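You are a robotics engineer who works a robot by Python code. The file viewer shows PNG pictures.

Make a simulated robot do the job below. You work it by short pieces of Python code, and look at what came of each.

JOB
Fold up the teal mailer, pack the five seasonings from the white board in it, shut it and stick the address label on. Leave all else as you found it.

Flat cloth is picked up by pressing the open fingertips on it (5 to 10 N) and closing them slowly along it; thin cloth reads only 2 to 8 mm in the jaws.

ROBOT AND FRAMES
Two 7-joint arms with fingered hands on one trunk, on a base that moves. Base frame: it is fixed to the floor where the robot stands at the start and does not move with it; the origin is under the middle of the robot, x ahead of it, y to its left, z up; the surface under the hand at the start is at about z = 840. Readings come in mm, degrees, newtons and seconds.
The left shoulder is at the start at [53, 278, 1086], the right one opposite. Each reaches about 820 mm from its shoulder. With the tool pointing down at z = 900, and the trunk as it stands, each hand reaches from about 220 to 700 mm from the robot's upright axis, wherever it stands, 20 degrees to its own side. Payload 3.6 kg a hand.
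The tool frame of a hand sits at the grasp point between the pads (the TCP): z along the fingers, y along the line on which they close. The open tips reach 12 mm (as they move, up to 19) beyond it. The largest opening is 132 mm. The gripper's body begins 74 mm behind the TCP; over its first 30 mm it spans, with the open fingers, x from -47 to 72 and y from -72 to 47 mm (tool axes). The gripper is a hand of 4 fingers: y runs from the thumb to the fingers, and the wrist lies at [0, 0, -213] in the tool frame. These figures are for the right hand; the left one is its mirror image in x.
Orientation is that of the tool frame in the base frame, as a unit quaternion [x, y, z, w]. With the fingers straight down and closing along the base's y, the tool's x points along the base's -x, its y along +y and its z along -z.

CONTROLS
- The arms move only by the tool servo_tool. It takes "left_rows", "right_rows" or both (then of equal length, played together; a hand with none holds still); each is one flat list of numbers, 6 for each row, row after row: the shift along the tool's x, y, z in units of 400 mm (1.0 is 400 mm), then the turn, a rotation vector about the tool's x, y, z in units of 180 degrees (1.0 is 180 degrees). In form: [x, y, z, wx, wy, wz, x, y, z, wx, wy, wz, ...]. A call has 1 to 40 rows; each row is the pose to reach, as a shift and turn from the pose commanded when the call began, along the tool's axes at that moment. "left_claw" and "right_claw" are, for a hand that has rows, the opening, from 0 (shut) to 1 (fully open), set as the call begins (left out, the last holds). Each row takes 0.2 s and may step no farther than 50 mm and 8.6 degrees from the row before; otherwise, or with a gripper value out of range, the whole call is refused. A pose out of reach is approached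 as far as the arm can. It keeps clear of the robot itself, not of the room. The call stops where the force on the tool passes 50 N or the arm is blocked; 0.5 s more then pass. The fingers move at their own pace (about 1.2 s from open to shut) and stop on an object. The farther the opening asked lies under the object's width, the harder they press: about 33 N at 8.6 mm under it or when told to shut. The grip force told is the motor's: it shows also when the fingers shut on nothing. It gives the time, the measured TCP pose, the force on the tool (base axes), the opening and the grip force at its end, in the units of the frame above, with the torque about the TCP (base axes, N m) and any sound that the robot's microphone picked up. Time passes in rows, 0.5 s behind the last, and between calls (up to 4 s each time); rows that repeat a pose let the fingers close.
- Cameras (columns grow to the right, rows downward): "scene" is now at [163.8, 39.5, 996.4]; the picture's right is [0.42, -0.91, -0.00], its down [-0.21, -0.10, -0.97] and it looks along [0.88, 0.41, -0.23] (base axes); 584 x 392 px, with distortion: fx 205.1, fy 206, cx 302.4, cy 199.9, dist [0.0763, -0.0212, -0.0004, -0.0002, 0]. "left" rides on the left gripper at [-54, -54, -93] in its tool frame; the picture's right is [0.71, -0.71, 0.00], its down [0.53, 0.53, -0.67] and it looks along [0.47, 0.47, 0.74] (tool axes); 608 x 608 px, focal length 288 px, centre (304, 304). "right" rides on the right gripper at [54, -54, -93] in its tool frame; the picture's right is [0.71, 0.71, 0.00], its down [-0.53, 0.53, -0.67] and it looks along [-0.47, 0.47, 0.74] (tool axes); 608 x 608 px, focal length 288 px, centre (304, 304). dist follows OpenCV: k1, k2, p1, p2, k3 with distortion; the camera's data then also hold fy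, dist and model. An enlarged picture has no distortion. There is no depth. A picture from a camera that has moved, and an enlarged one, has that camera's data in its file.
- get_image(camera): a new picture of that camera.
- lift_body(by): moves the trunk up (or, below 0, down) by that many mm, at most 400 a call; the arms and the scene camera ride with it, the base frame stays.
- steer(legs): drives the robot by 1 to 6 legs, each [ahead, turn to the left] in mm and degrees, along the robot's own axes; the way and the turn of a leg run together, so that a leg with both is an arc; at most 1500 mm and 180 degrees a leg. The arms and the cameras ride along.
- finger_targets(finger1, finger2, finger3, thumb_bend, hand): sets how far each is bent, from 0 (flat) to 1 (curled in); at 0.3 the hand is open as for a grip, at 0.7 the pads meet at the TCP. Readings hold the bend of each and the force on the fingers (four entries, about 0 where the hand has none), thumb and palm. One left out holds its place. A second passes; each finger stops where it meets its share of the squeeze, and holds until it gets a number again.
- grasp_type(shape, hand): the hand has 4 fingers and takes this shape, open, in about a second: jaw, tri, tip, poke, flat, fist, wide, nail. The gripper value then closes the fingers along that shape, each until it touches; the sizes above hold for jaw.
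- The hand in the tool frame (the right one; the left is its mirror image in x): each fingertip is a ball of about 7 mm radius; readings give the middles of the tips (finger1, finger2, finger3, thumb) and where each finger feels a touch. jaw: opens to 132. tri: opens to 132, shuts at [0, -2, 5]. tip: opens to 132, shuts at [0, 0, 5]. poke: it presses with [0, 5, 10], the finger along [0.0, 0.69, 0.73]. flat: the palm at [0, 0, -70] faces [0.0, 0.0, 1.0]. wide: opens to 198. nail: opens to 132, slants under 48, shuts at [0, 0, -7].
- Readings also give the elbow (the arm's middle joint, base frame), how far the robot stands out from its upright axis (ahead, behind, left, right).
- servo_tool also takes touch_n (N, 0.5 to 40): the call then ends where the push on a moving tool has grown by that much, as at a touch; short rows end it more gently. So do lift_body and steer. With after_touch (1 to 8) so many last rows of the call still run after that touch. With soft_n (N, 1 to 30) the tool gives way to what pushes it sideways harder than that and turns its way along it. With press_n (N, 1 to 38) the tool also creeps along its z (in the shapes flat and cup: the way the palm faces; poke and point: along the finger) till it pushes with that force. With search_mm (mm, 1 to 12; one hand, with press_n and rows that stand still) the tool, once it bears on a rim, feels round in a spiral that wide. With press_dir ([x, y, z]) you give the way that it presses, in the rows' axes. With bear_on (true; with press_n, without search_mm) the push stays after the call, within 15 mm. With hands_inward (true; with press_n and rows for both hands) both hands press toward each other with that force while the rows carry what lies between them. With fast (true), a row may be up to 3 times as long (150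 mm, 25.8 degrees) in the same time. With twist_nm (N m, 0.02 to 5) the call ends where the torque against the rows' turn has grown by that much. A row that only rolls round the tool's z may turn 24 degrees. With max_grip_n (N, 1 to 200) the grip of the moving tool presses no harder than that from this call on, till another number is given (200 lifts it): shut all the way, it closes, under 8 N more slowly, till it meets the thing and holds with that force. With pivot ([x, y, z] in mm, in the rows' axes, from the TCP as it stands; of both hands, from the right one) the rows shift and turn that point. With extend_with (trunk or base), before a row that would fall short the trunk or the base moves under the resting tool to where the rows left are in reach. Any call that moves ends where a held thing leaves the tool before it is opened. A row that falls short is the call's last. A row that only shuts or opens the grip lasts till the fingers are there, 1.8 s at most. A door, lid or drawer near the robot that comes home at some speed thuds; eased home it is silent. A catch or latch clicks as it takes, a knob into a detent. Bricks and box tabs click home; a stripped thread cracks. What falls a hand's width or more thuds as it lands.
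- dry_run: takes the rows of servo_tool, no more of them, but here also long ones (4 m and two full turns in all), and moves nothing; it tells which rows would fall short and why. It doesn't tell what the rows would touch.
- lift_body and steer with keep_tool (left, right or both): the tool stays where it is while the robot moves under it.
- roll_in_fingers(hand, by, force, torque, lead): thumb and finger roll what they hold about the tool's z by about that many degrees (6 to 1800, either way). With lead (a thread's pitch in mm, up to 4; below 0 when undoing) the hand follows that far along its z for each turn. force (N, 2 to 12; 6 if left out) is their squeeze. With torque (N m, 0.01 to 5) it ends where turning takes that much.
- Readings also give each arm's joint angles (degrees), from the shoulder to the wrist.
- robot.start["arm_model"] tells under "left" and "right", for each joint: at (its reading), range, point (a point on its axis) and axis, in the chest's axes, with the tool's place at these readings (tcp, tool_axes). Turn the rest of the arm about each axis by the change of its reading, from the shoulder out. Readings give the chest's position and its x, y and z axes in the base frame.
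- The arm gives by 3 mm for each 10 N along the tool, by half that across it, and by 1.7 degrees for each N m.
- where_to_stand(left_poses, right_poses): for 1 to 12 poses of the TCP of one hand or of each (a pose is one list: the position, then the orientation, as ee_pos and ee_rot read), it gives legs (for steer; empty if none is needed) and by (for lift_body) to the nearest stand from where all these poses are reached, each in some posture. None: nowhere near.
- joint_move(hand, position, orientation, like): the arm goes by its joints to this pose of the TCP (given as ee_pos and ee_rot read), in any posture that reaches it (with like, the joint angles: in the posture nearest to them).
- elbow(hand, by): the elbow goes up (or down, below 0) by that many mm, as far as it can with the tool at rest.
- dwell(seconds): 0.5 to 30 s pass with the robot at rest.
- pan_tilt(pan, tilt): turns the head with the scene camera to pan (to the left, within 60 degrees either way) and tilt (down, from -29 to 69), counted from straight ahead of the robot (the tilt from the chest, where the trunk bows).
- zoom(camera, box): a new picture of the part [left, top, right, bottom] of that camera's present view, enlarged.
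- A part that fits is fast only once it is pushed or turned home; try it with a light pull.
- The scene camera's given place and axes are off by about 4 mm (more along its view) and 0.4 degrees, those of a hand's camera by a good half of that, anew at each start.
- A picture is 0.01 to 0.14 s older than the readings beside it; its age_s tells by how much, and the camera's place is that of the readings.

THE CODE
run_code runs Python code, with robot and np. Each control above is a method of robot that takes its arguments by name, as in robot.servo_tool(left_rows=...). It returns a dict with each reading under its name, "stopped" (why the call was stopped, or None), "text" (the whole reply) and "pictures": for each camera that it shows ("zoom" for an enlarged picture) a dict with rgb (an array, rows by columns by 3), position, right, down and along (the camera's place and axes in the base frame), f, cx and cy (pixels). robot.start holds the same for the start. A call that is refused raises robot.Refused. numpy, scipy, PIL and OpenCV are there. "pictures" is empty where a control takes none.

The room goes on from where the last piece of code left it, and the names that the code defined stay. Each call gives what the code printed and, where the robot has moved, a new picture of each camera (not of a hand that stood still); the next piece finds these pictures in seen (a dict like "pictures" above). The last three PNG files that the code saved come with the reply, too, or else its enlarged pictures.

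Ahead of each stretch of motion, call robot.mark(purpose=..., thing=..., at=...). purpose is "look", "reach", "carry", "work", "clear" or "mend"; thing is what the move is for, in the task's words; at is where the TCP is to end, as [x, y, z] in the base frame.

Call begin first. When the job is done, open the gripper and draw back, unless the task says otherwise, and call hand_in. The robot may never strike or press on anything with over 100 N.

Request:
begin()

```text
The code runs in /workdir/runs/start0.
time: 0.0
left_ee_pos: [332.6, 305.1, 1059.7]
left_ee_rot: [0.0, 1.0, -0.001, -0.001]
left_contact_force: [-0.5, 0.0, 0.6]
left_wrist_torque: [-0.03, 0.0, -0.02]
left_grip_width: 131.8
left_gripper_force: 0.0
left_shape: jaw
left_bend: [0.3, 0.3, 0.3, 0.3]
left_finger forces: [0.1, 0.1, 0.0, 0.0, 0.0, 0.1]
left_fingertips: [[-73.3, 0.4, 5.1], [-0.2, 73.2, 4.9], [72.7, 0.6, 5.3], [0.0, -73.0, 4.4]]
left_joint angles: [75.5, 78.3, -29.8, 123.6, -62.4, 115.2, -19.4]
left_elbow: [221.2, 537.8, 1141.3]
right_ee_pos: [420.1, -4.9, 1089.3]
right_ee_rot: [0.0, 1.0, 0.0, -0.001]
right_contact_force: [-0.8, -0.3, 0.4]
right_wrist_torque: [0.02, 0.03, 0.0]
right_grip_width: 132.2
right_gripper_force: 0.1
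right_shape: jaw
right_bend: [0.3, 0.3, 0.3, 0.3]
right_finger forces: [0.0, 0.1, 0.0, 0.0, 0.1, 0.1]
right_fingertips: [[72.0, -0.7, 5.7], [-0.4, 72.0, 5.5], [-72.1, -0.3, 5.1], [0.2, -72.7, 4.9]]
right_joint angles: [105.1, 23.7, -50.1, 79.7, 99.3, -115.2, -7.4]
right_elbow: [356.9, -255.1, 1175.5]
trunk travel left (down, up): [-350.0, 326.0]
robot x, y, heading: [1.9, 1.4, -0.0]
stands out: [499.0, 250.0, 608.0, 345.0]
chest position: [13.7, -0.6, 1072.7]
chest axes: [[0.998, 0.0, -0.0634], [0.0, 1.0, -0.0001], [0.0634, 0.0, 0.998]]
head pan, tilt: [24.7, 13.4]
at 0 s; pictures: scene, right, left
```

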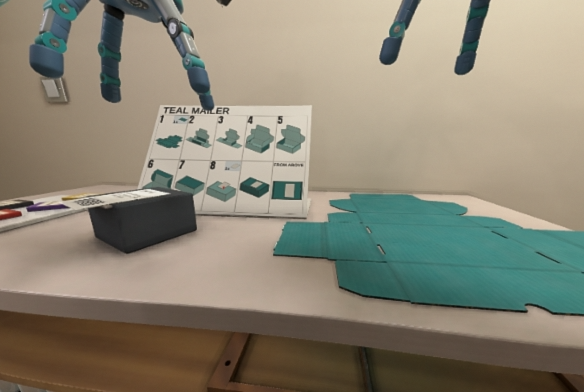

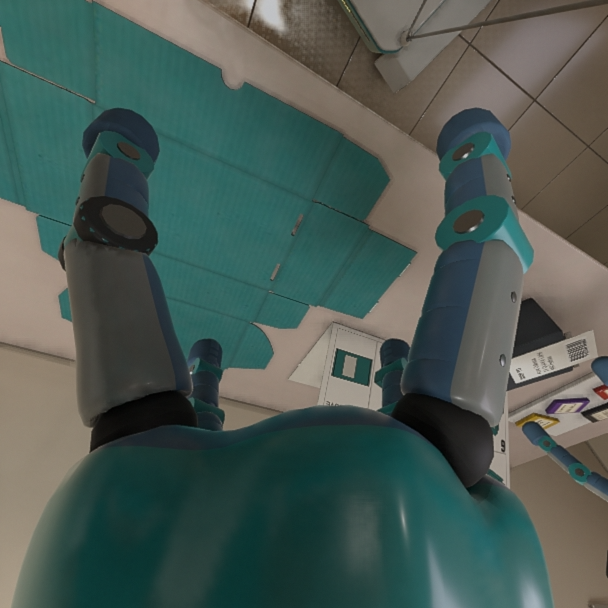

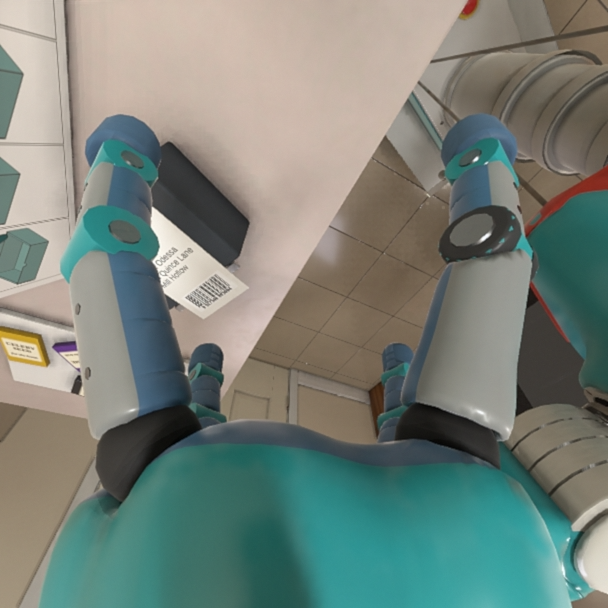

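```python
import pprint
print(robot.start.keys())
pprint.pprint(robot.start['arm_model'])
for k,v in robot.start['pictures'].items():
    print(k,{a:b for a,b in v.items() if a!='rgb'})
r=robot.zoom(camera='scene',box=[140,95,320,225])
print(r['text'])
print({a:b for a,b in r['pictures']['zoom'].items() if a!='rgb'}, r['pictures']['zoom']['rgb'].shape)
```

```text
dict_keys(['stopped', 'text', 'time', 'left_ee_pos', 'left_ee_rot', 'left_contact_force', 'left_wrist_torque', 'left_grip_width', 'left_gripper_force', 'left_shape', 'left_bend', 'left_finger forces', 'left_fingertips', 'left_joint angles', 'left_elbow', 'right_ee_pos', 'right_ee_rot', 'right_contact_force', 'right_wrist_torque', 'right_grip_width', 'right_gripper_force', 'right_shape', 'right_bend', 'right_finger forces', 'right_fingertips', 'right_joint angles', 'right_elbow', 'trunk travel left (down, up)', 'robot x, y, heading', 'stands out', 'chest position', 'chest axes', 'head pan, tilt', 'pictures', 'arm_model'])
{'left': {'at': [75.51, 78.33, -29.77, 123.57, -62.37, 115.22, -19.39],
          'axis': [[0.0003, -0.9553, -0.2956],
                   [0.2494, -0.2862, 0.9252],
                   [-0.4671, -0.8724, -0.1439],
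                   [0.6126, -0.2019, -0.7642],
                   [-0.2729, 0.8533, -0.4442],
                   [0.9413, 0.3322, 0.0599],
                   [-0.0635, 0.0, 0.998]],
          'point': [[18.9, 214.5, 1.5],
                    [38.4, 278.1, 15.9],
                    [82.1, 359.8, 29.4],
                    [202.7, 537.3, 79.1],
                    [249.5, 472.7, 133.7],
                    [302.9, 305.6, 220.7],
                    [306.4, 305.6, 165.8]],
          'range': [[-66.0, 170.0],
                    [-23.0, 147.0],
                    [-147.0, 147.0],
                    [2.0, 144.0],
                    [-164.0, 164.0],
                    [-115.0, 115.0],
                    [-172.0, 172.0]],
          'slides': [False, False, False, False, False, False, False],
          'tcp': [316.5, 305.6, 8.2],
          'tool_axes': [[-0.998, -0.0002, -0.0635],
                        [-0.0002, 1.0, 0.0],
                        [0.0635, 0.0, -0.998]]},
 'right': {'at': [105.15, 23.66, -50.08, 79.67, 99.34, -115.2, -7.36],
           'axis': [[-0.0003, -0.9554, 0.2955],
                    [0.2621, -0.2852, -0.9219],
                    [0.9589, -0.031, 0.2822],
                    [-0.271, -0.396, 0.8774],
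                    [0.0887, 0.8973, 0.4323],
                    [0.9898, -0.1281, 0.0629],
                    [0.0634, 0.0, -0.998]],
           'point': [[18.9, -214.6, 1.4],
                     [38.3, -275.2, 25.7],
                     [128.1, -278.1, 52.1],
                     [335.0, -258.1, 125.0],
                     [371.1, -181.1, 171.0],
                     [388.5, -5.3, 255.6],
                     [392.0, -5.3, 200.7]],
           'range': [[-66.0, 170.0],
                     [-23.0, 147.0],
                     [-147.0, 147.0],
                     [2.0, 144.0],
                     [-164.0, 164.0],
                     [-115.0, 115.0],
                     [-172.0, 172.0]],
           'slides': [False, False, False, False, False, False, False],
           'tcp': [402.0, -5.3, 43.2],
           'tool_axes': [[-0.998, 0.0, -0.0634],
                         [0.0, 1.0, 0.0],
                         [0.0634, 0.0, -0.998]]}}
scene {'position': array([163.8,  39.5, 996.4]), 'right': array([ 4.175e-01, -9.087e-01, -3.000e-04]), 'down': array([-0.2121, -0.0971, -0.9724]), 'along': array([ 0.8836,  0.406 , -0.2332]), 'f': 205.1, 'cx': 302.4, 'cy': 199.9, 'fy': 206.0, 'dist': array([ 0.0763, -0.0212, -0.0004, -0.0002,  0.    ]), 'model': 'radial', 'age_s': 0.032}
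right {'position': array([ 365.8,  -59. , 1181.7]), 'right': array([-0.7077,  0.7066, -0.0009]), 'down': array([0.5255, 0.5271, 0.6679]), 'along': array([ 0.4723,  0.4721, -0.7443]), 'f': 287.7, 'cx': 304.0, 'cy': 304.0, 'age_s': 0.024}
left {'position': array([ 385.4,  252.9, 1151.1]), 'right': array([-7.063e-01, -7.079e-01, -2.000e-04]), 'down': array([-0.5261,  0.5247,  0.6692]), 'along': array([-0.4737,  0.4728, -0.743 ]), 'f': 287.7, 'cx': 304.0, 'cy': 304.0, 'age_s': 0.03}
3.07 times; it has an f, cx and cy of its own
{'position': array([163.8,  39.5, 996.4]), 'right': array([ 4.175e-01, -9.087e-01, -3.000e-04]), 'down': array([-0.2121, -0.0971, -0.9724]), 'along': array([ 0.8836,  0.406 , -0.2332]), 'f': 629.5, 'cx': 505.0, 'cy': 314.7, 'age_s': 0.032} (391, 584, 3)
at 0 s; pictures: 002_zoom.png
```

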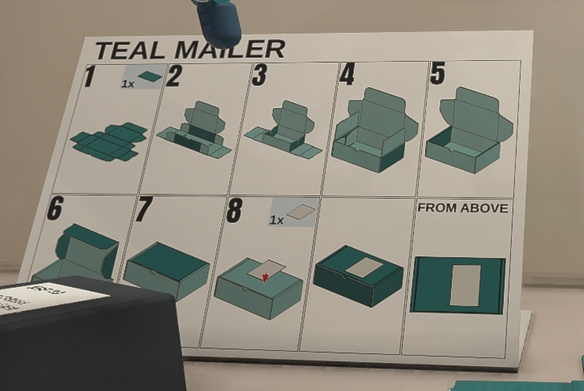

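```python
from PIL import Image
import cv2
def zs(cam,box,name=None,scale=1):
    r=robot.zoom(camera=cam,box=box)
    p=r['pictures']['zoom']
    if name:
        im=Image.fromarray(p['rgb'])
        if scale!=1: im=im.resize((int(im.width*scale),int(im.height*scale)),Image.LANCZOS)
        im.save(name)
    return p
p=zs('scene',[150,112,247,162],'a.png',2)
p=zs('scene',[215,112,312,162],'b.png',2)
p=zs('scene',[205,155,310,215],'c.png',2)
```

```text
at 0 s; pictures: a.png, b.png, c.png
```

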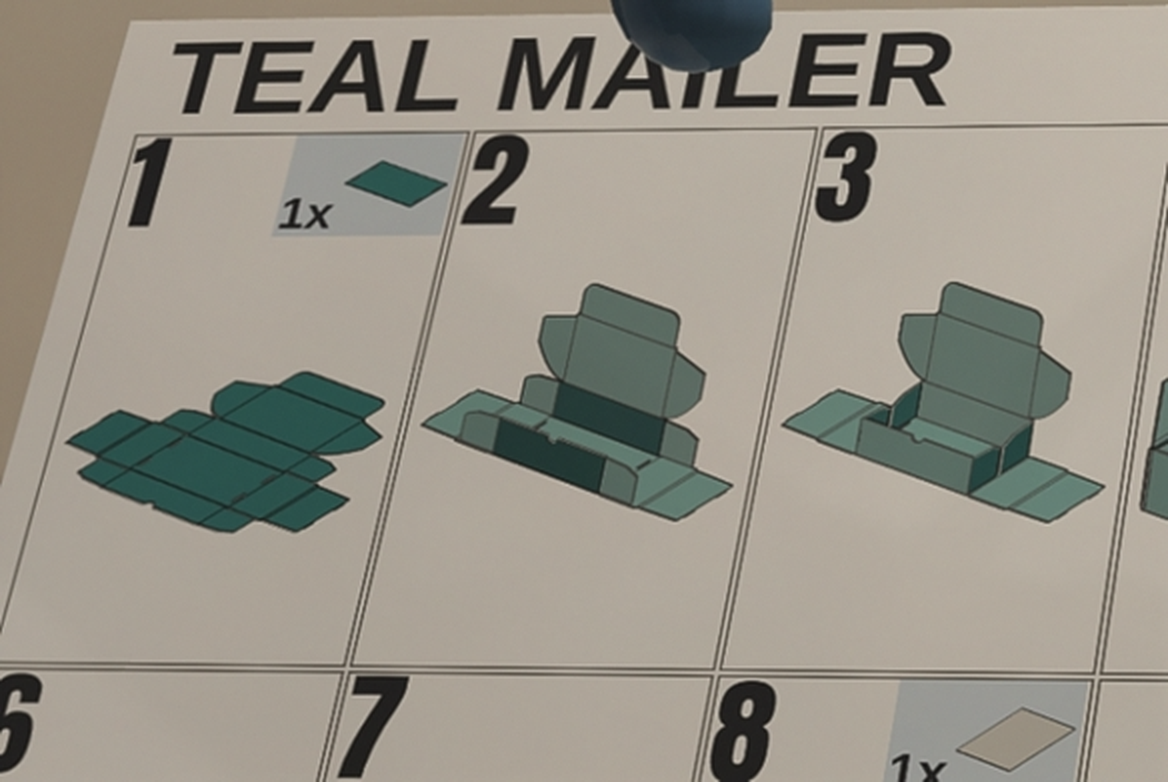

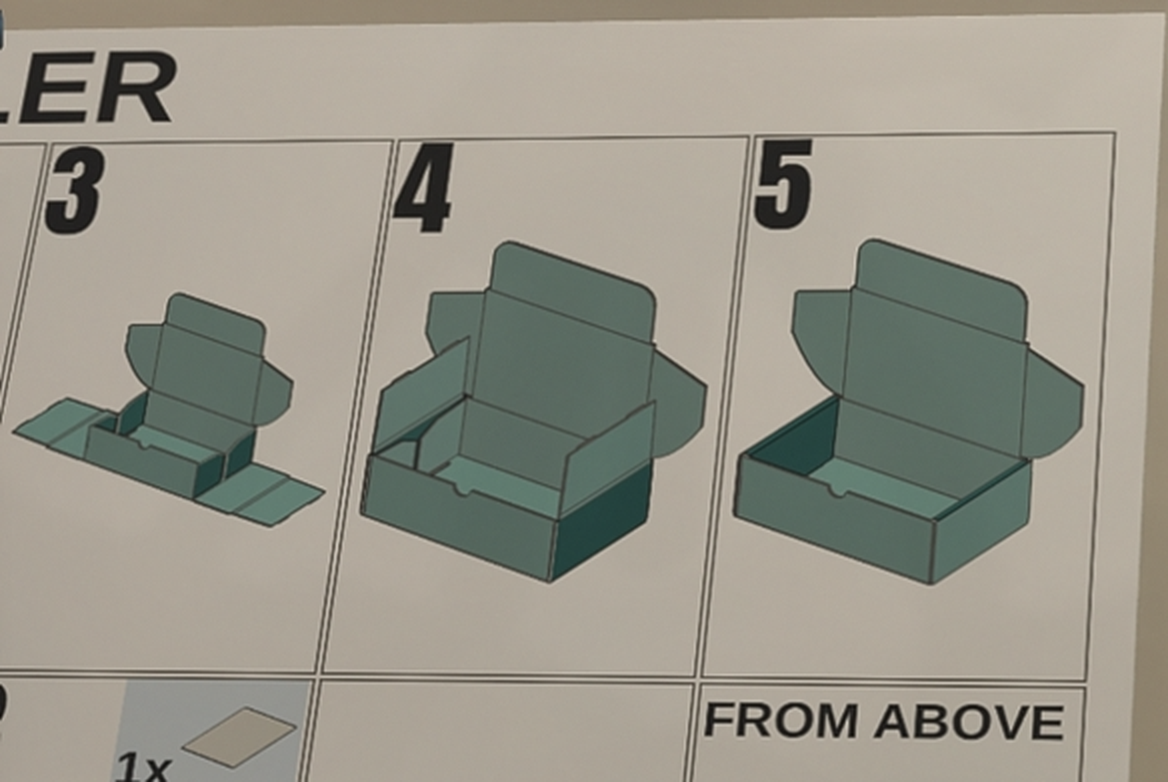

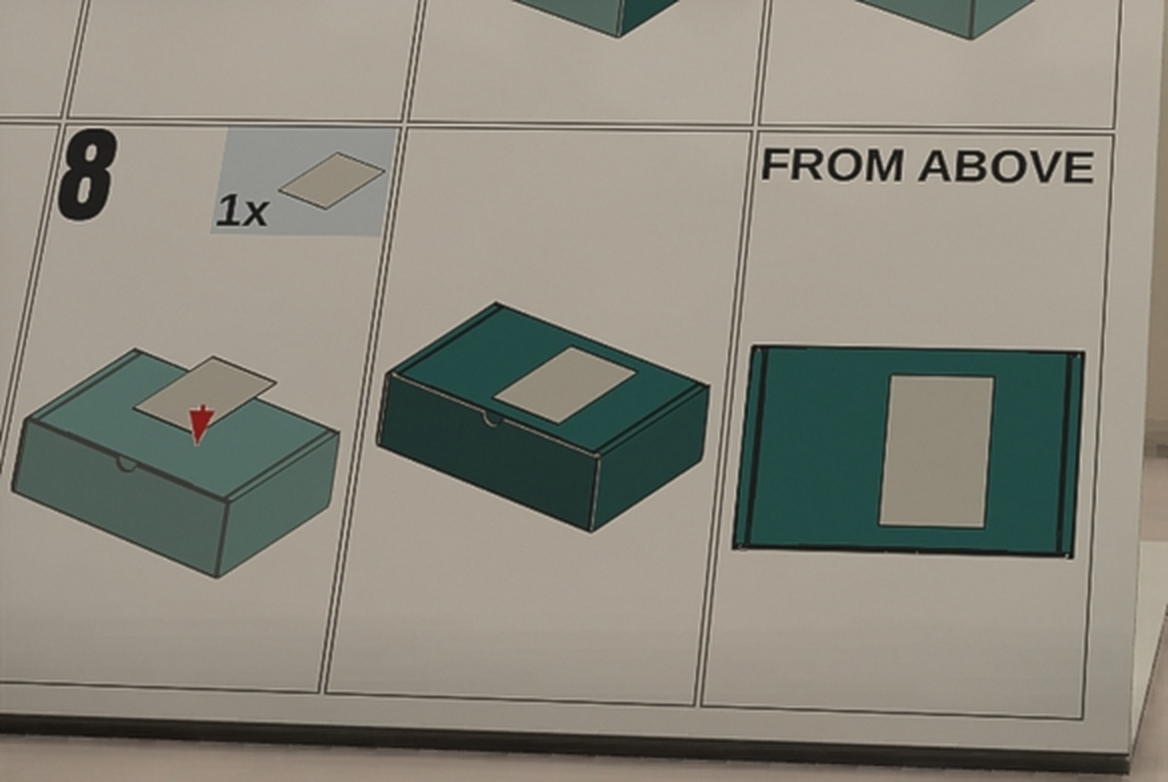

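```python
p=zs('scene',[135,155,232,215],'a.png',2)
p=zs('scene',[260,170,584,330],'b.png',2)
p=zs('scene',[0,170,210,270],'c.png',2)
```

```text
at 0 s; pictures: a.png, b.png, c.png
```

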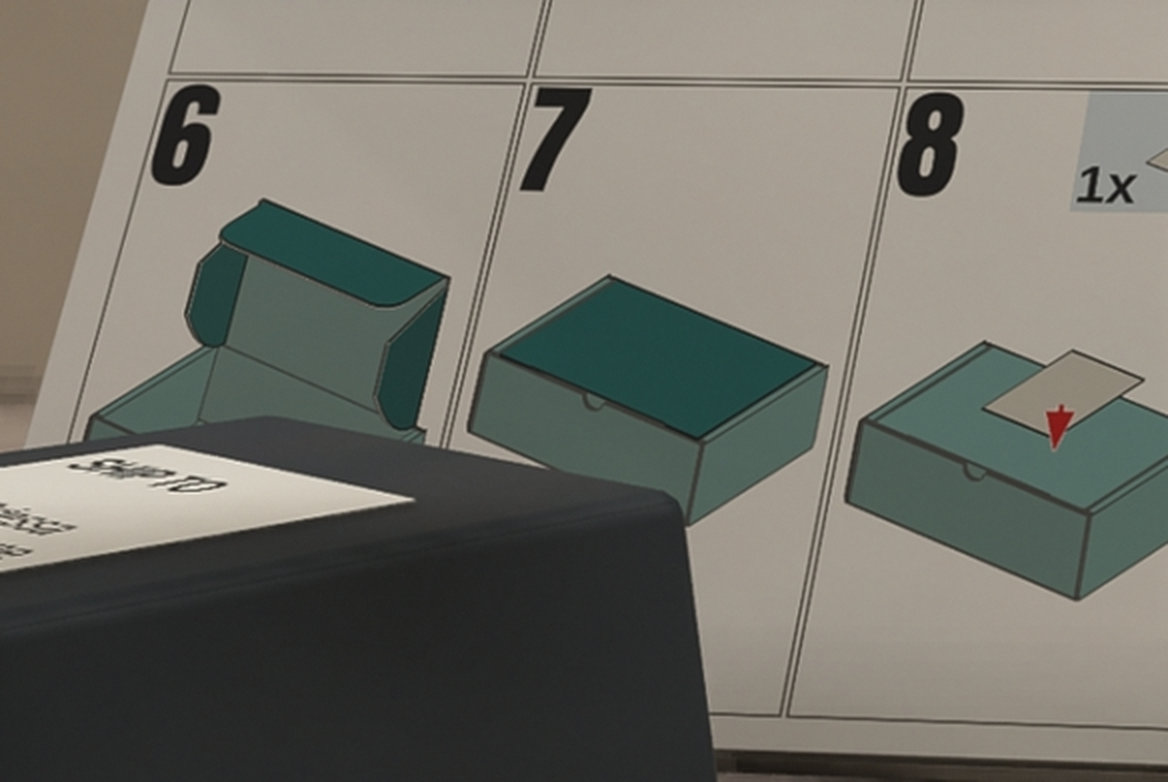

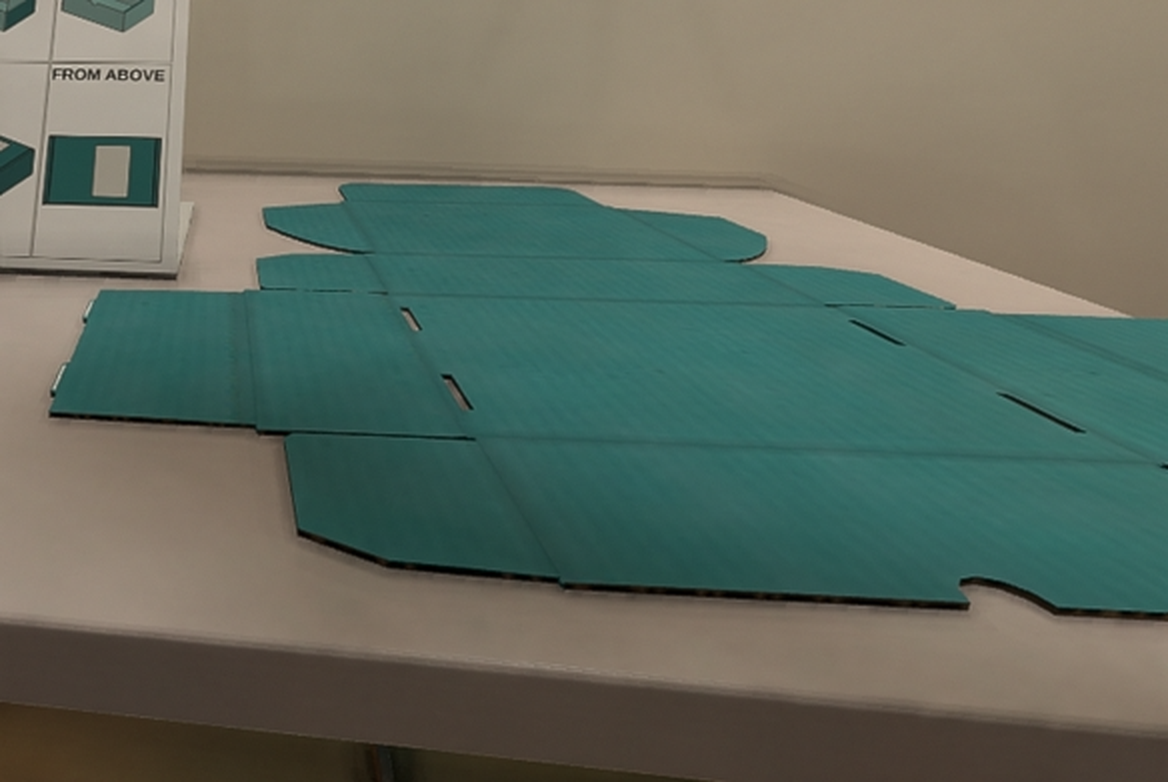

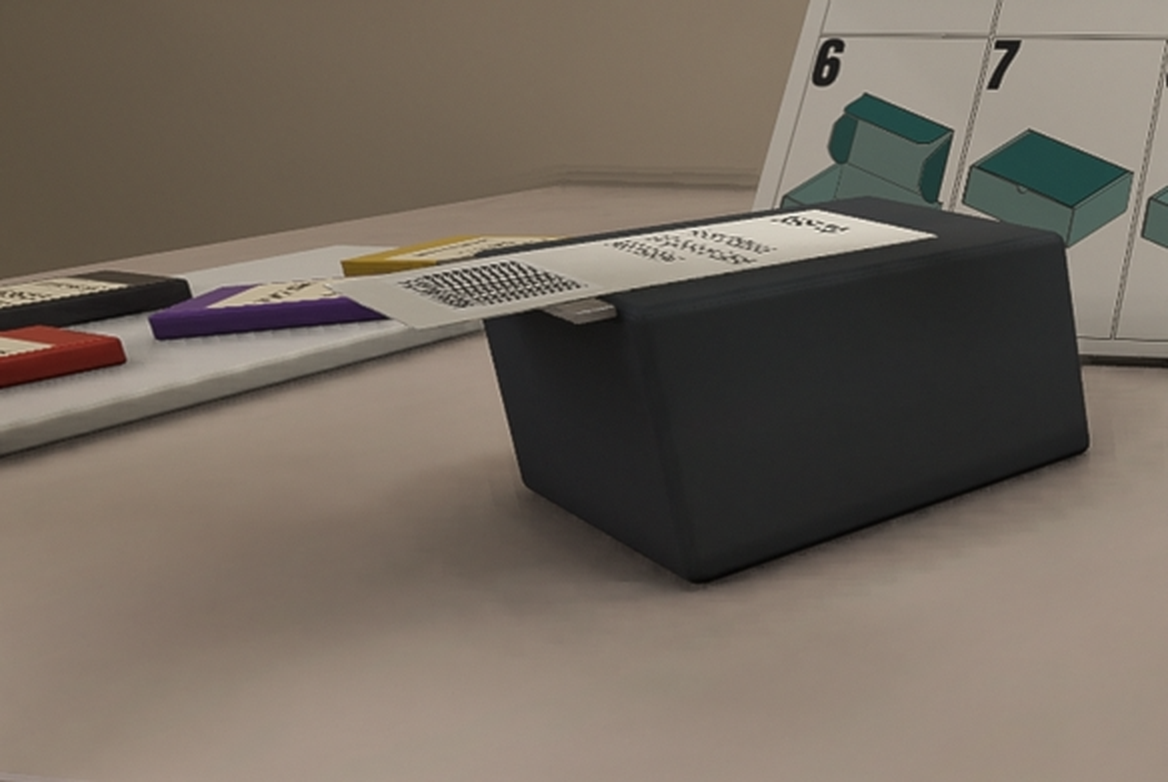

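```python
from scipy.spatial.transform import Rotation as Rot
def proj(p,P):
    P=np.asarray(P,float); d=P-p['position']
    x=d@p['right'];y=d@p['down'];z=d@p['along']
    zz=np.where(z>1,z,np.nan)
    x=x/zz;y=y/zz
    if 'dist' in p and p.get('dist') is not None:
        k1,k2,p1,p2,k3=p['dist'];r2=x*x+y*y
        f=1+k1*r2+k2*r2*r2+k3*r2**3
        x,y=x*f+2*p1*x*y+p2*(r2+2*x*x),y*f+p1*(r2+2*y*y)+2*p2*x*y
        x=np.where(r2<3.2,x,np.nan)
    return np.stack([p['f']*x+p['cx'],p.get('fy',p['f'])*y+p['cy']],-1)
def ray(p,u,v):
    x=(u-p['cx'])/p['f'];y=(v-p['cy'])/p.get('fy',p['f'])
    if 'dist' in p and p.get('dist') is not None:
        q=cv2.undistortPoints(np.array([[[x,y]]],float),np.eye(3),np.array(p['dist'],float))
        x,y=q[0,0]
    d=p['along']+x*p['right']+y*p['down']
    return d/np.linalg.norm(d)
def hit(p,u,v,z):
    d=ray(p,u,v);t=(z-p['position'][2])/d[2]
    return p['position']+t*d
def tri(obs):
    A=np.zeros((3,3));b=np.zeros(3)
    for p,u,v in obs:
        d=ray(p,u,v);M=np.eye(3)-np.outer(d,d);A+=M;b+=M@p['position']
    X=np.linalg.solve(A,b)
    res=[float(np.linalg.norm(np.cross(X-p['position'],ray(p,u,v)))) for p,u,v in obs]
    return X,res
def ortho(p,z,xr,yr,s=1.0,grid=50,name=None):
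    # image: up = +x, left = +y
    xs=np.arange(xr[1],xr[0],-1/s);ys=np.arange(yr[1],yr[0],-1/s)
    X,Y=np.meshgrid(xs,ys,indexing='ij')
    uv=proj(p,np.stack([X,Y,np.full_like(X,z)],-1))
    uv=np.nan_to_num(uv,nan=-10).astype(np.float32)
    im=cv2.remap(p['rgb'],uv[...,0]-0.5,uv[...,1]-0.5,cv2.INTER_CUBIC)
    im=np.ascontiguousarray(im)
    if grid:
        for x in range(int(np.ceil(xr[0]/grid))*grid,int(xr[1])+1,grid):
            r_=int(round((xr[1]-x)*s));cv2.line(im,(0,r_),(12,r_),(255,255,0),1);cv2.putText(im,str(x),(14,r_+4),0,0.4,(255,255,0),1)
            for y in range(int(np.ceil(yr[0]/grid))*grid,int(yr[1])+1,grid):
                c=int(round((yr[1]-y)*s));cv2.drawMarker(im,(c,r_),(255,255,0),cv2.MARKER_CROSS,5,1)
        for y in range(int(np.ceil(yr[0]/grid))*grid,int(yr[1])+1,grid):
            c=int(round((yr[1]-y)*s));cv2.putText(im,str(y),(c-12,12),0,0.4,(255,255,0),1)
    if name: Image.fromarray(im).save(name)
    return im
S0=robot.start['pictures']
ortho(S0['right'],842,(200,900),(-450,750),1,name='a.png')
ortho(S0['left'],842,(200,900),(-200,1000),1,name='b.png')
ortho(S0['scene'],842,(200,900),(-450,750),1,name='c.png');
```

```text
at 0 s; pictures: a.png, b.png, c.png
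```

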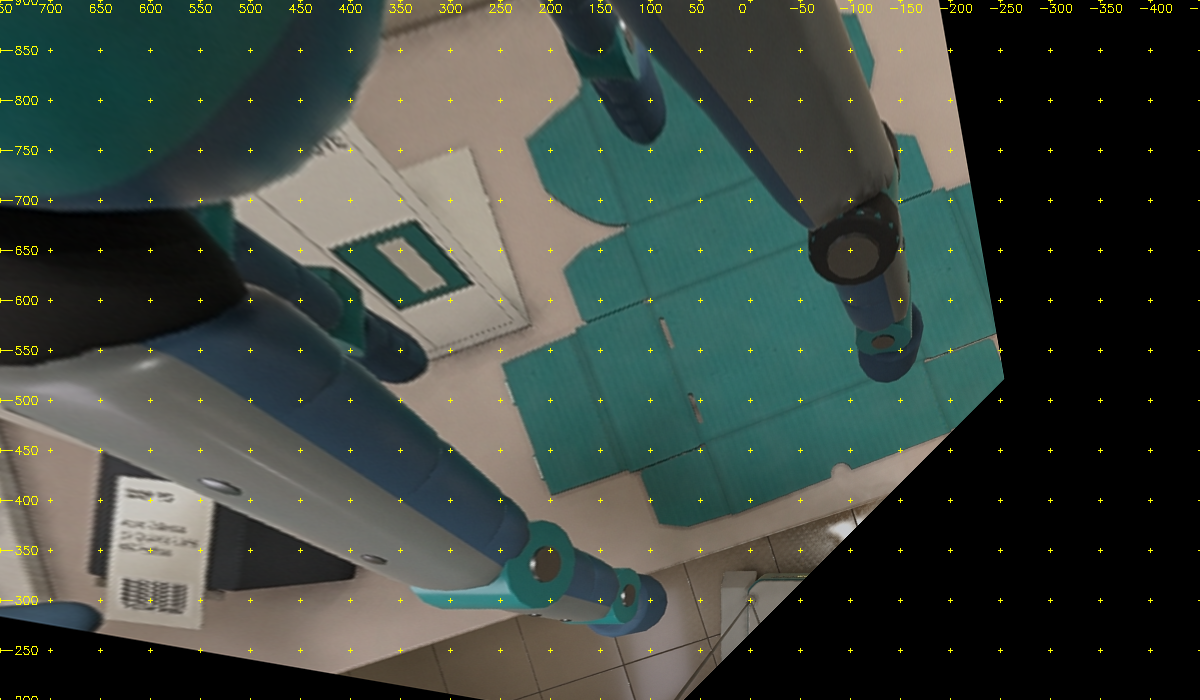

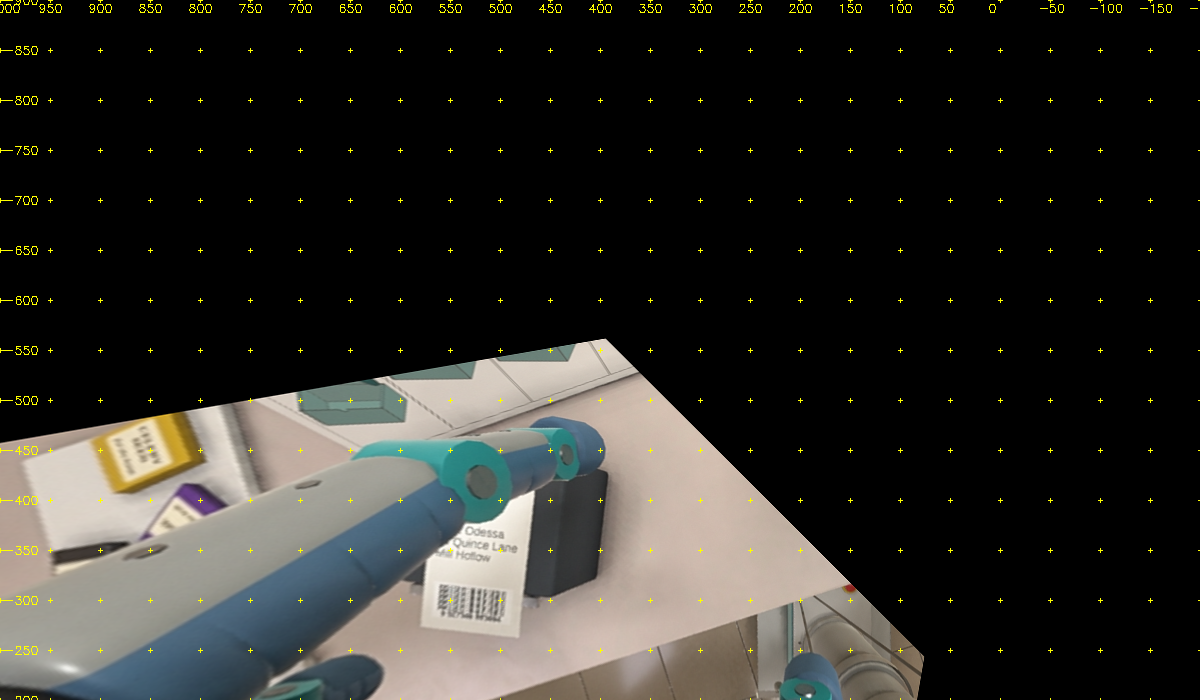

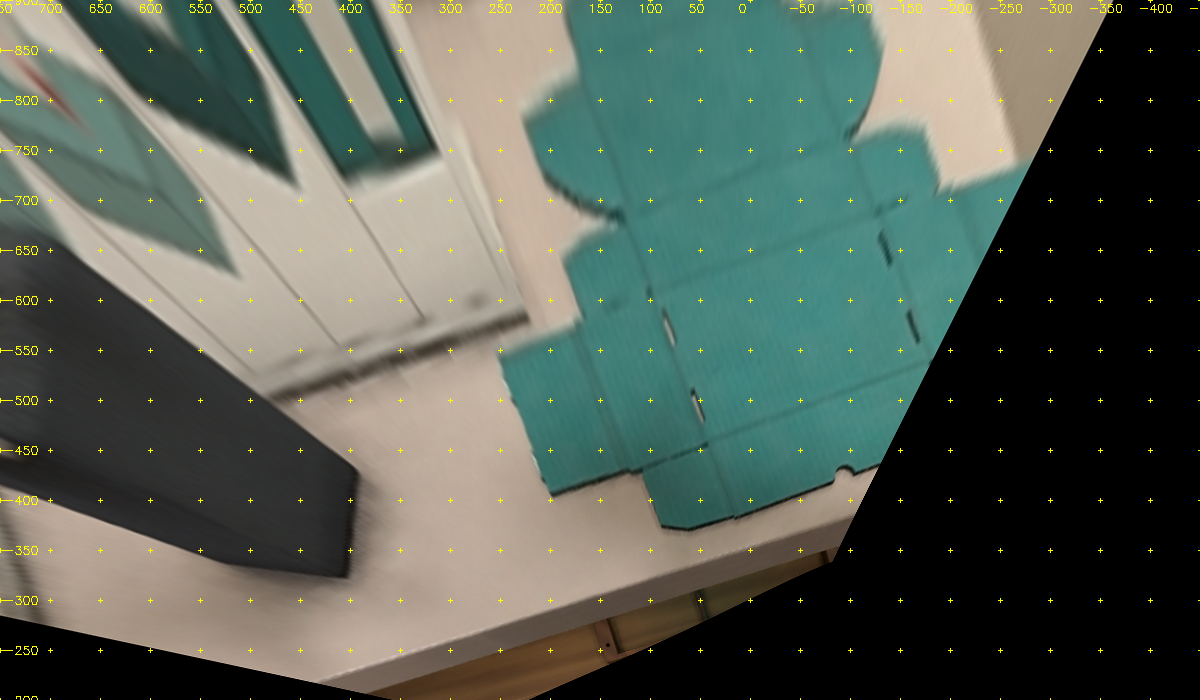

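```python
p=zs('scene',[265,215,362,280],'a.png',2)
p=zs('scene',[325,255,422,320],'b.png',2)
p=zs('scene',[487,270,584,335],'c.png',2)
```

```text
at 0 s; pictures: a.png, b.png, c.png
```

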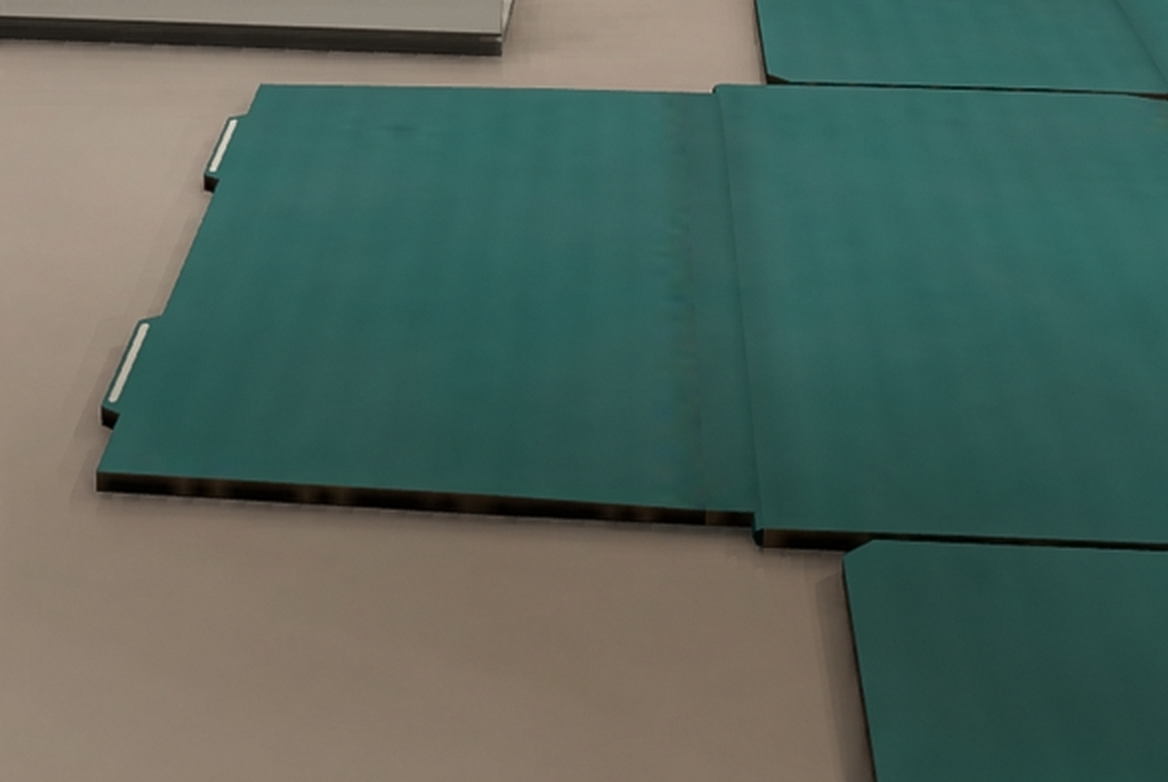

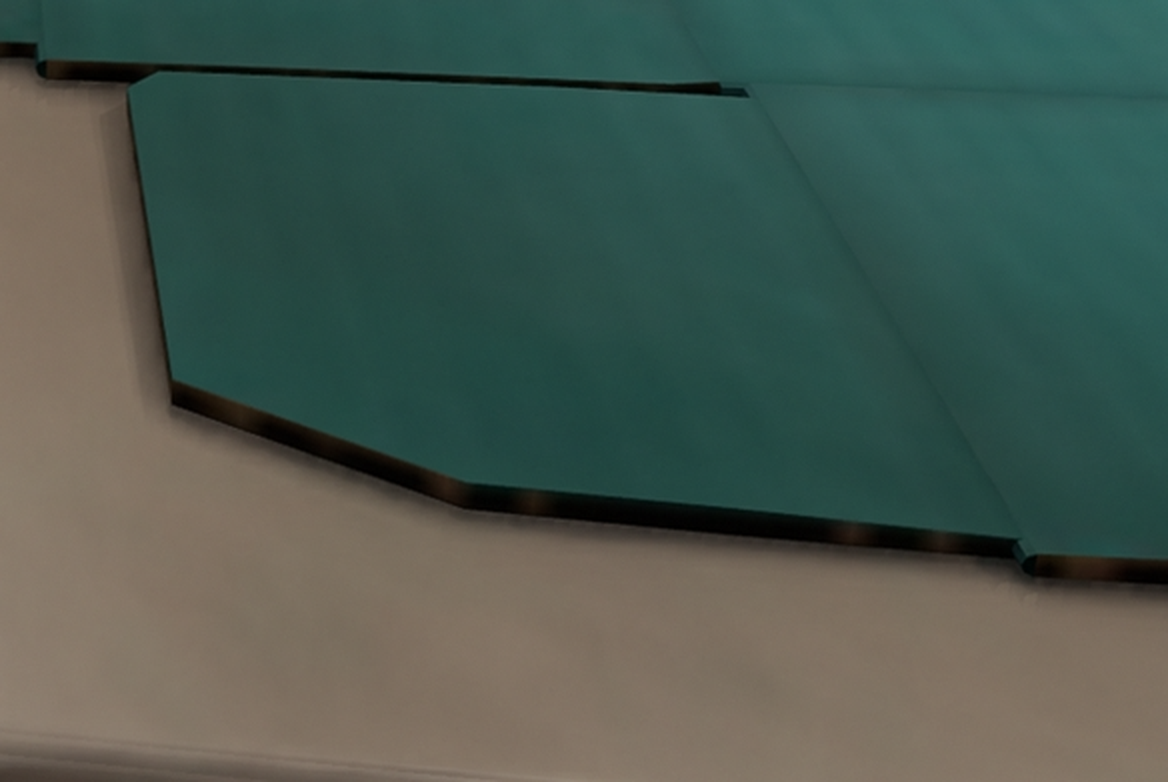

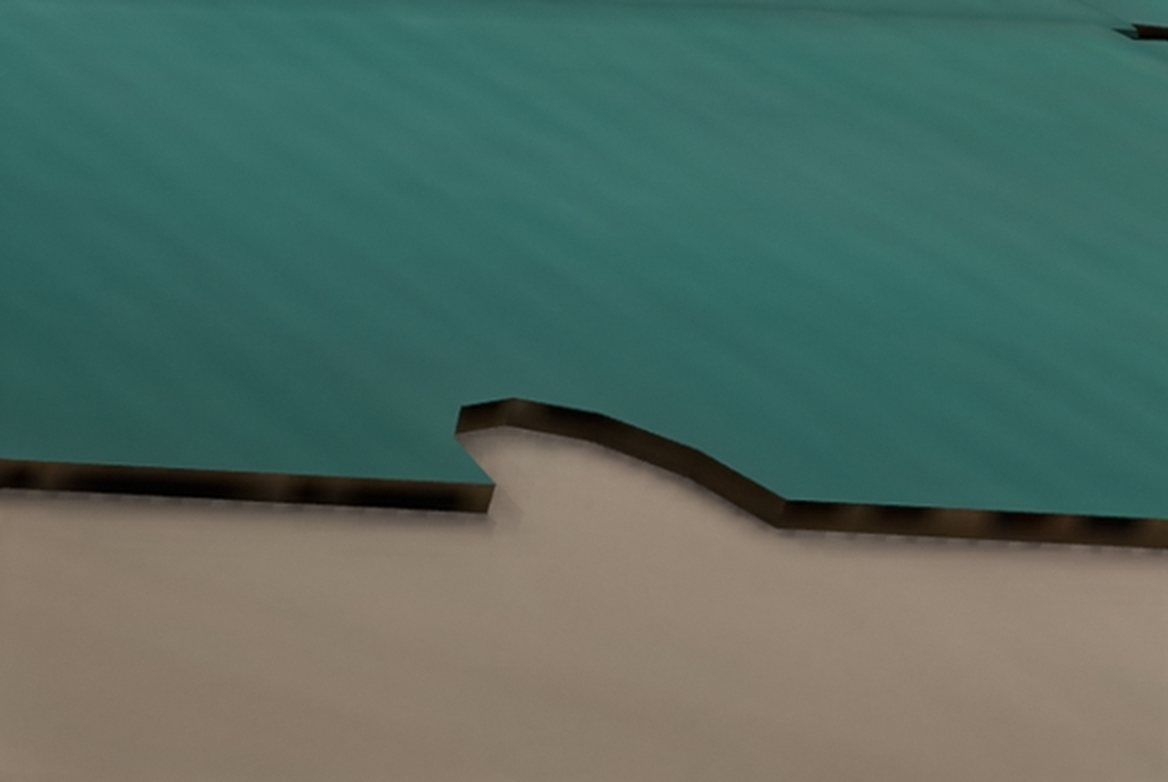

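```python
p=zs('scene',[320,175,480,235],'a.png',2)
p=zs('scene',[10,0,230,125],'b.png',2)
p=zs('scene',[365,10,490,90],'c.png',2)
```

```text
at 0 s; pictures: a.png, b.png, c.png
```

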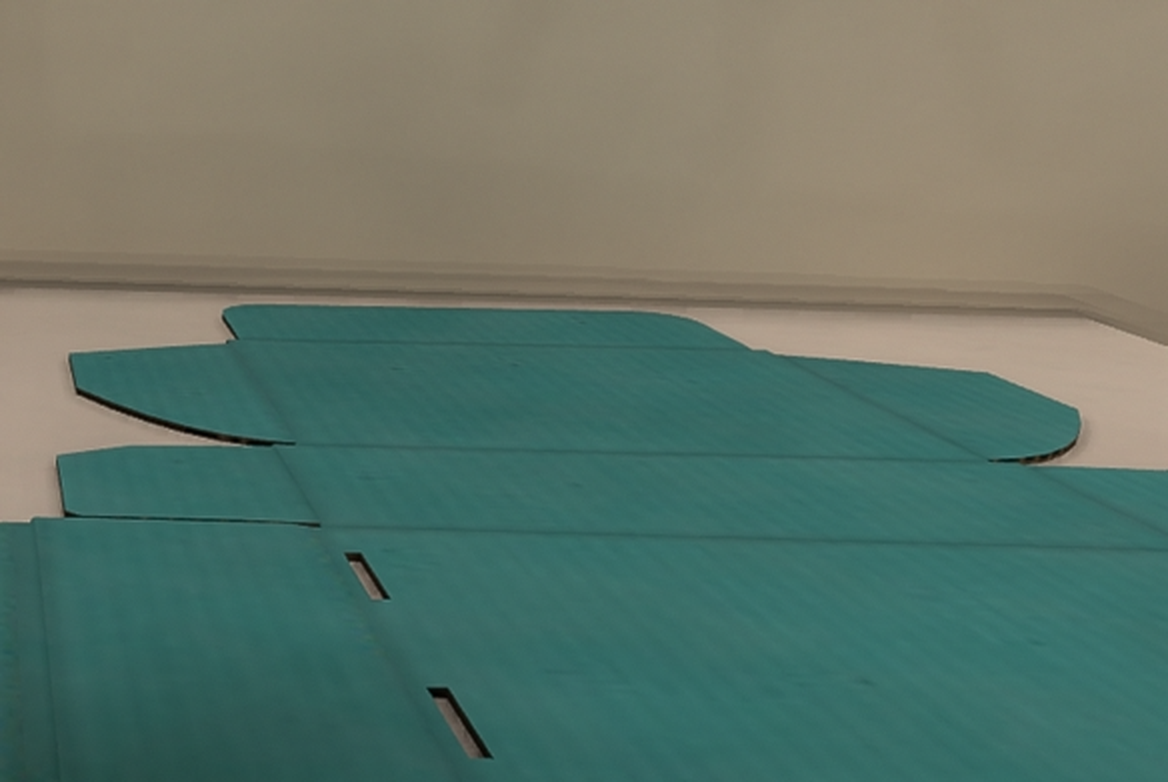

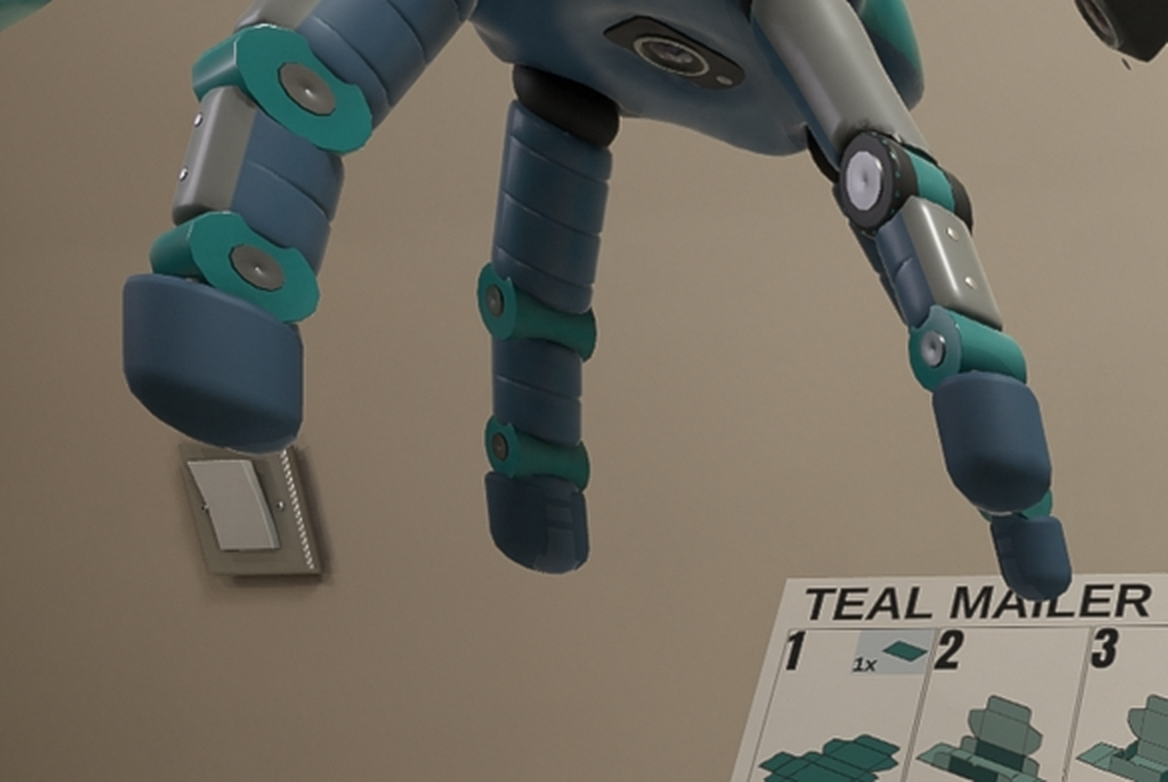

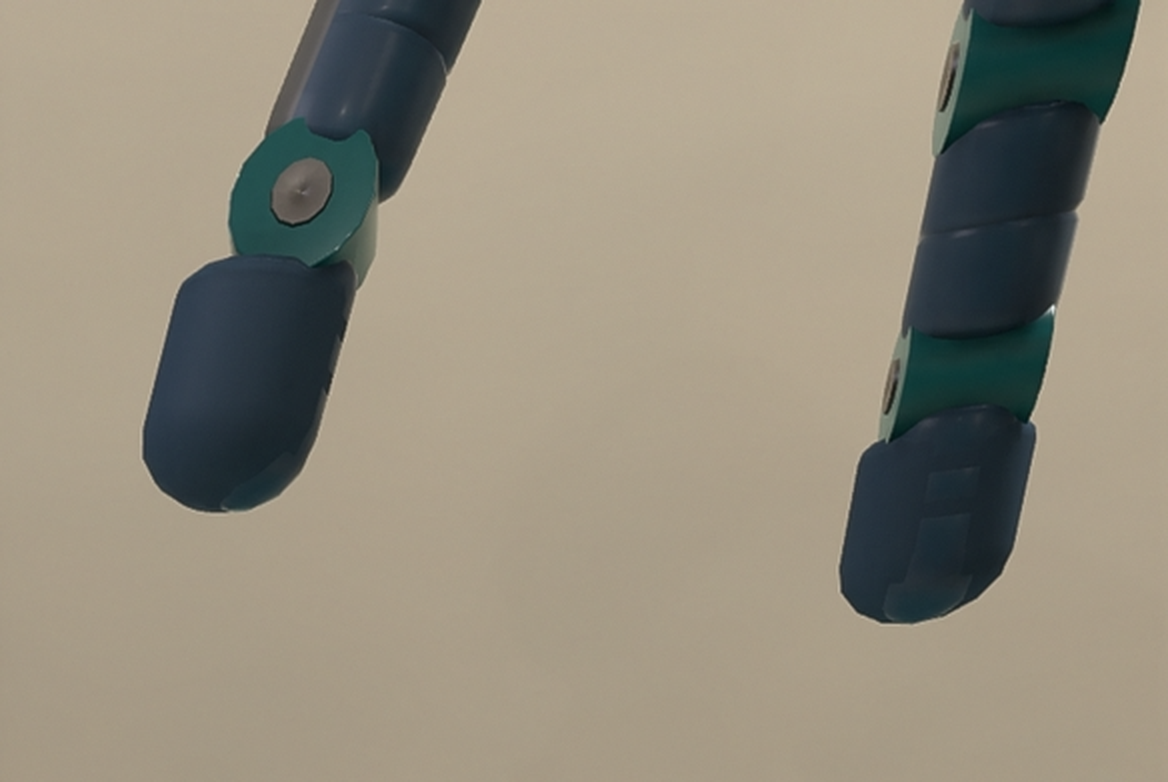

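```python
robot.mark(purpose='look',thing='teal mailer',at=[420,-5,1089])
r=robot.pan_tilt(pan=-15,tilt=42)
print(r['text'])
```

```text
time: 1.5
left_ee_pos: [330.9, 305.0, 1058.3]
left_ee_rot: [0.0, 1.0, -0.001, -0.001]
left_contact_force: [-0.8, -0.1, -0.2]
left_wrist_torque: [0.02, 0.0, -0.01]
left_grip_width: 131.8
left_gripper_force: 0.1
left_shape: jaw
left_bend: [0.3, 0.3, 0.3, 0.3]
left_finger forces: [0.1, 0.0, 0.0, 0.1, 0.0, 0.0]
left_fingertips: [[-73.3, 0.4, 5.1], [-0.2, 73.2, 4.9], [72.7, 0.6, 5.3], [0.0, -73.0, 4.4]]
left_joint angles: [75.4, 78.3, -29.8, 123.6, -62.4, 115.2, -19.4]
left_elbow: [223.2, 537.4, 1137.2]
right_ee_pos: [419.3, -5.2, 1086.9]
right_ee_rot: [0.0, 1.0, 0.0, -0.001]
right_contact_force: [-1.1, -0.6, 0.5]
right_wrist_torque: [-0.02, 0.01, 0.03]
right_grip_width: 132.2
right_gripper_force: 0.0
right_shape: jaw
right_bend: [0.3, 0.3, 0.3, 0.3]
right_finger forces: [0.0, 0.0, 0.1, 0.0, 0.1, 0.1]
right_fingertips: [[72.0, -0.7, 5.7], [-0.4, 72.0, 5.5], [-72.1, -0.3, 5.1], [0.2, -72.7, 4.9]]
right_joint angles: [105.0, 23.7, -50.1, 79.7, 99.3, -115.2, -7.4]
right_elbow: [355.5, -257.1, 1178.5]
trunk travel left (down, up): [-350.0, 326.0]
robot x, y, heading: [1.9, 1.4, -0.0]
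stands out: [499.0, 250.0, 608.0, 346.0]
chest position: [13.7, -0.6, 1072.7]
chest axes: [[0.998, 0.0, -0.0635], [0.0, 1.0, -0.0001], [0.0635, 0.0001, 0.998]]
head pan, tilt: [-15.0, 42.0]
at 1 s; pictures: scene
```

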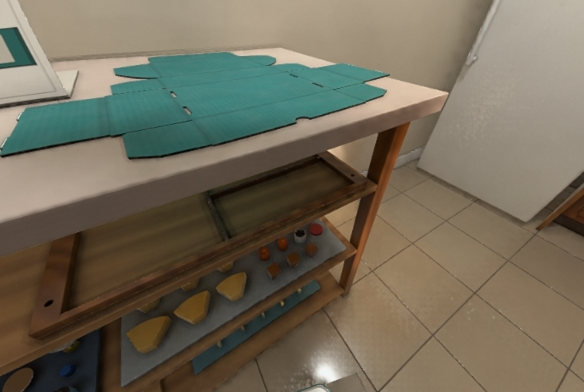

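```python
S1=dict(seen)
print({a:b for a,b in S1['scene'].items() if a!='rgb'})
pA=zs('scene',[230,30,460,160],'b.png',2)
pB=zs('scene',[0,40,260,190])
ortho(S1['scene'],843,(200,1100),(-550,400),1,name='a.png');
pC=zs('scene',[200,250,584,392],'c.png',1.5)
```

```text
{'position': array([159.5, -21.8, 950.8]), 'right': array([-2.584e-01, -9.661e-01,  3.000e-04]), 'down': array([-0.6472,  0.1728, -0.7425]), 'along': array([ 0.7172, -0.192 , -0.6698]), 'f': 205.1, 'cx': 302.4, 'cy': 199.9, 'fy': 206.0, 'dist': array([ 0.0763, -0.0212, -0.0004, -0.0002,  0.    ]), 'model': 'radial', 'age_s': 0.026}
at 1 s; pictures: b.png, a.png, c.png
```

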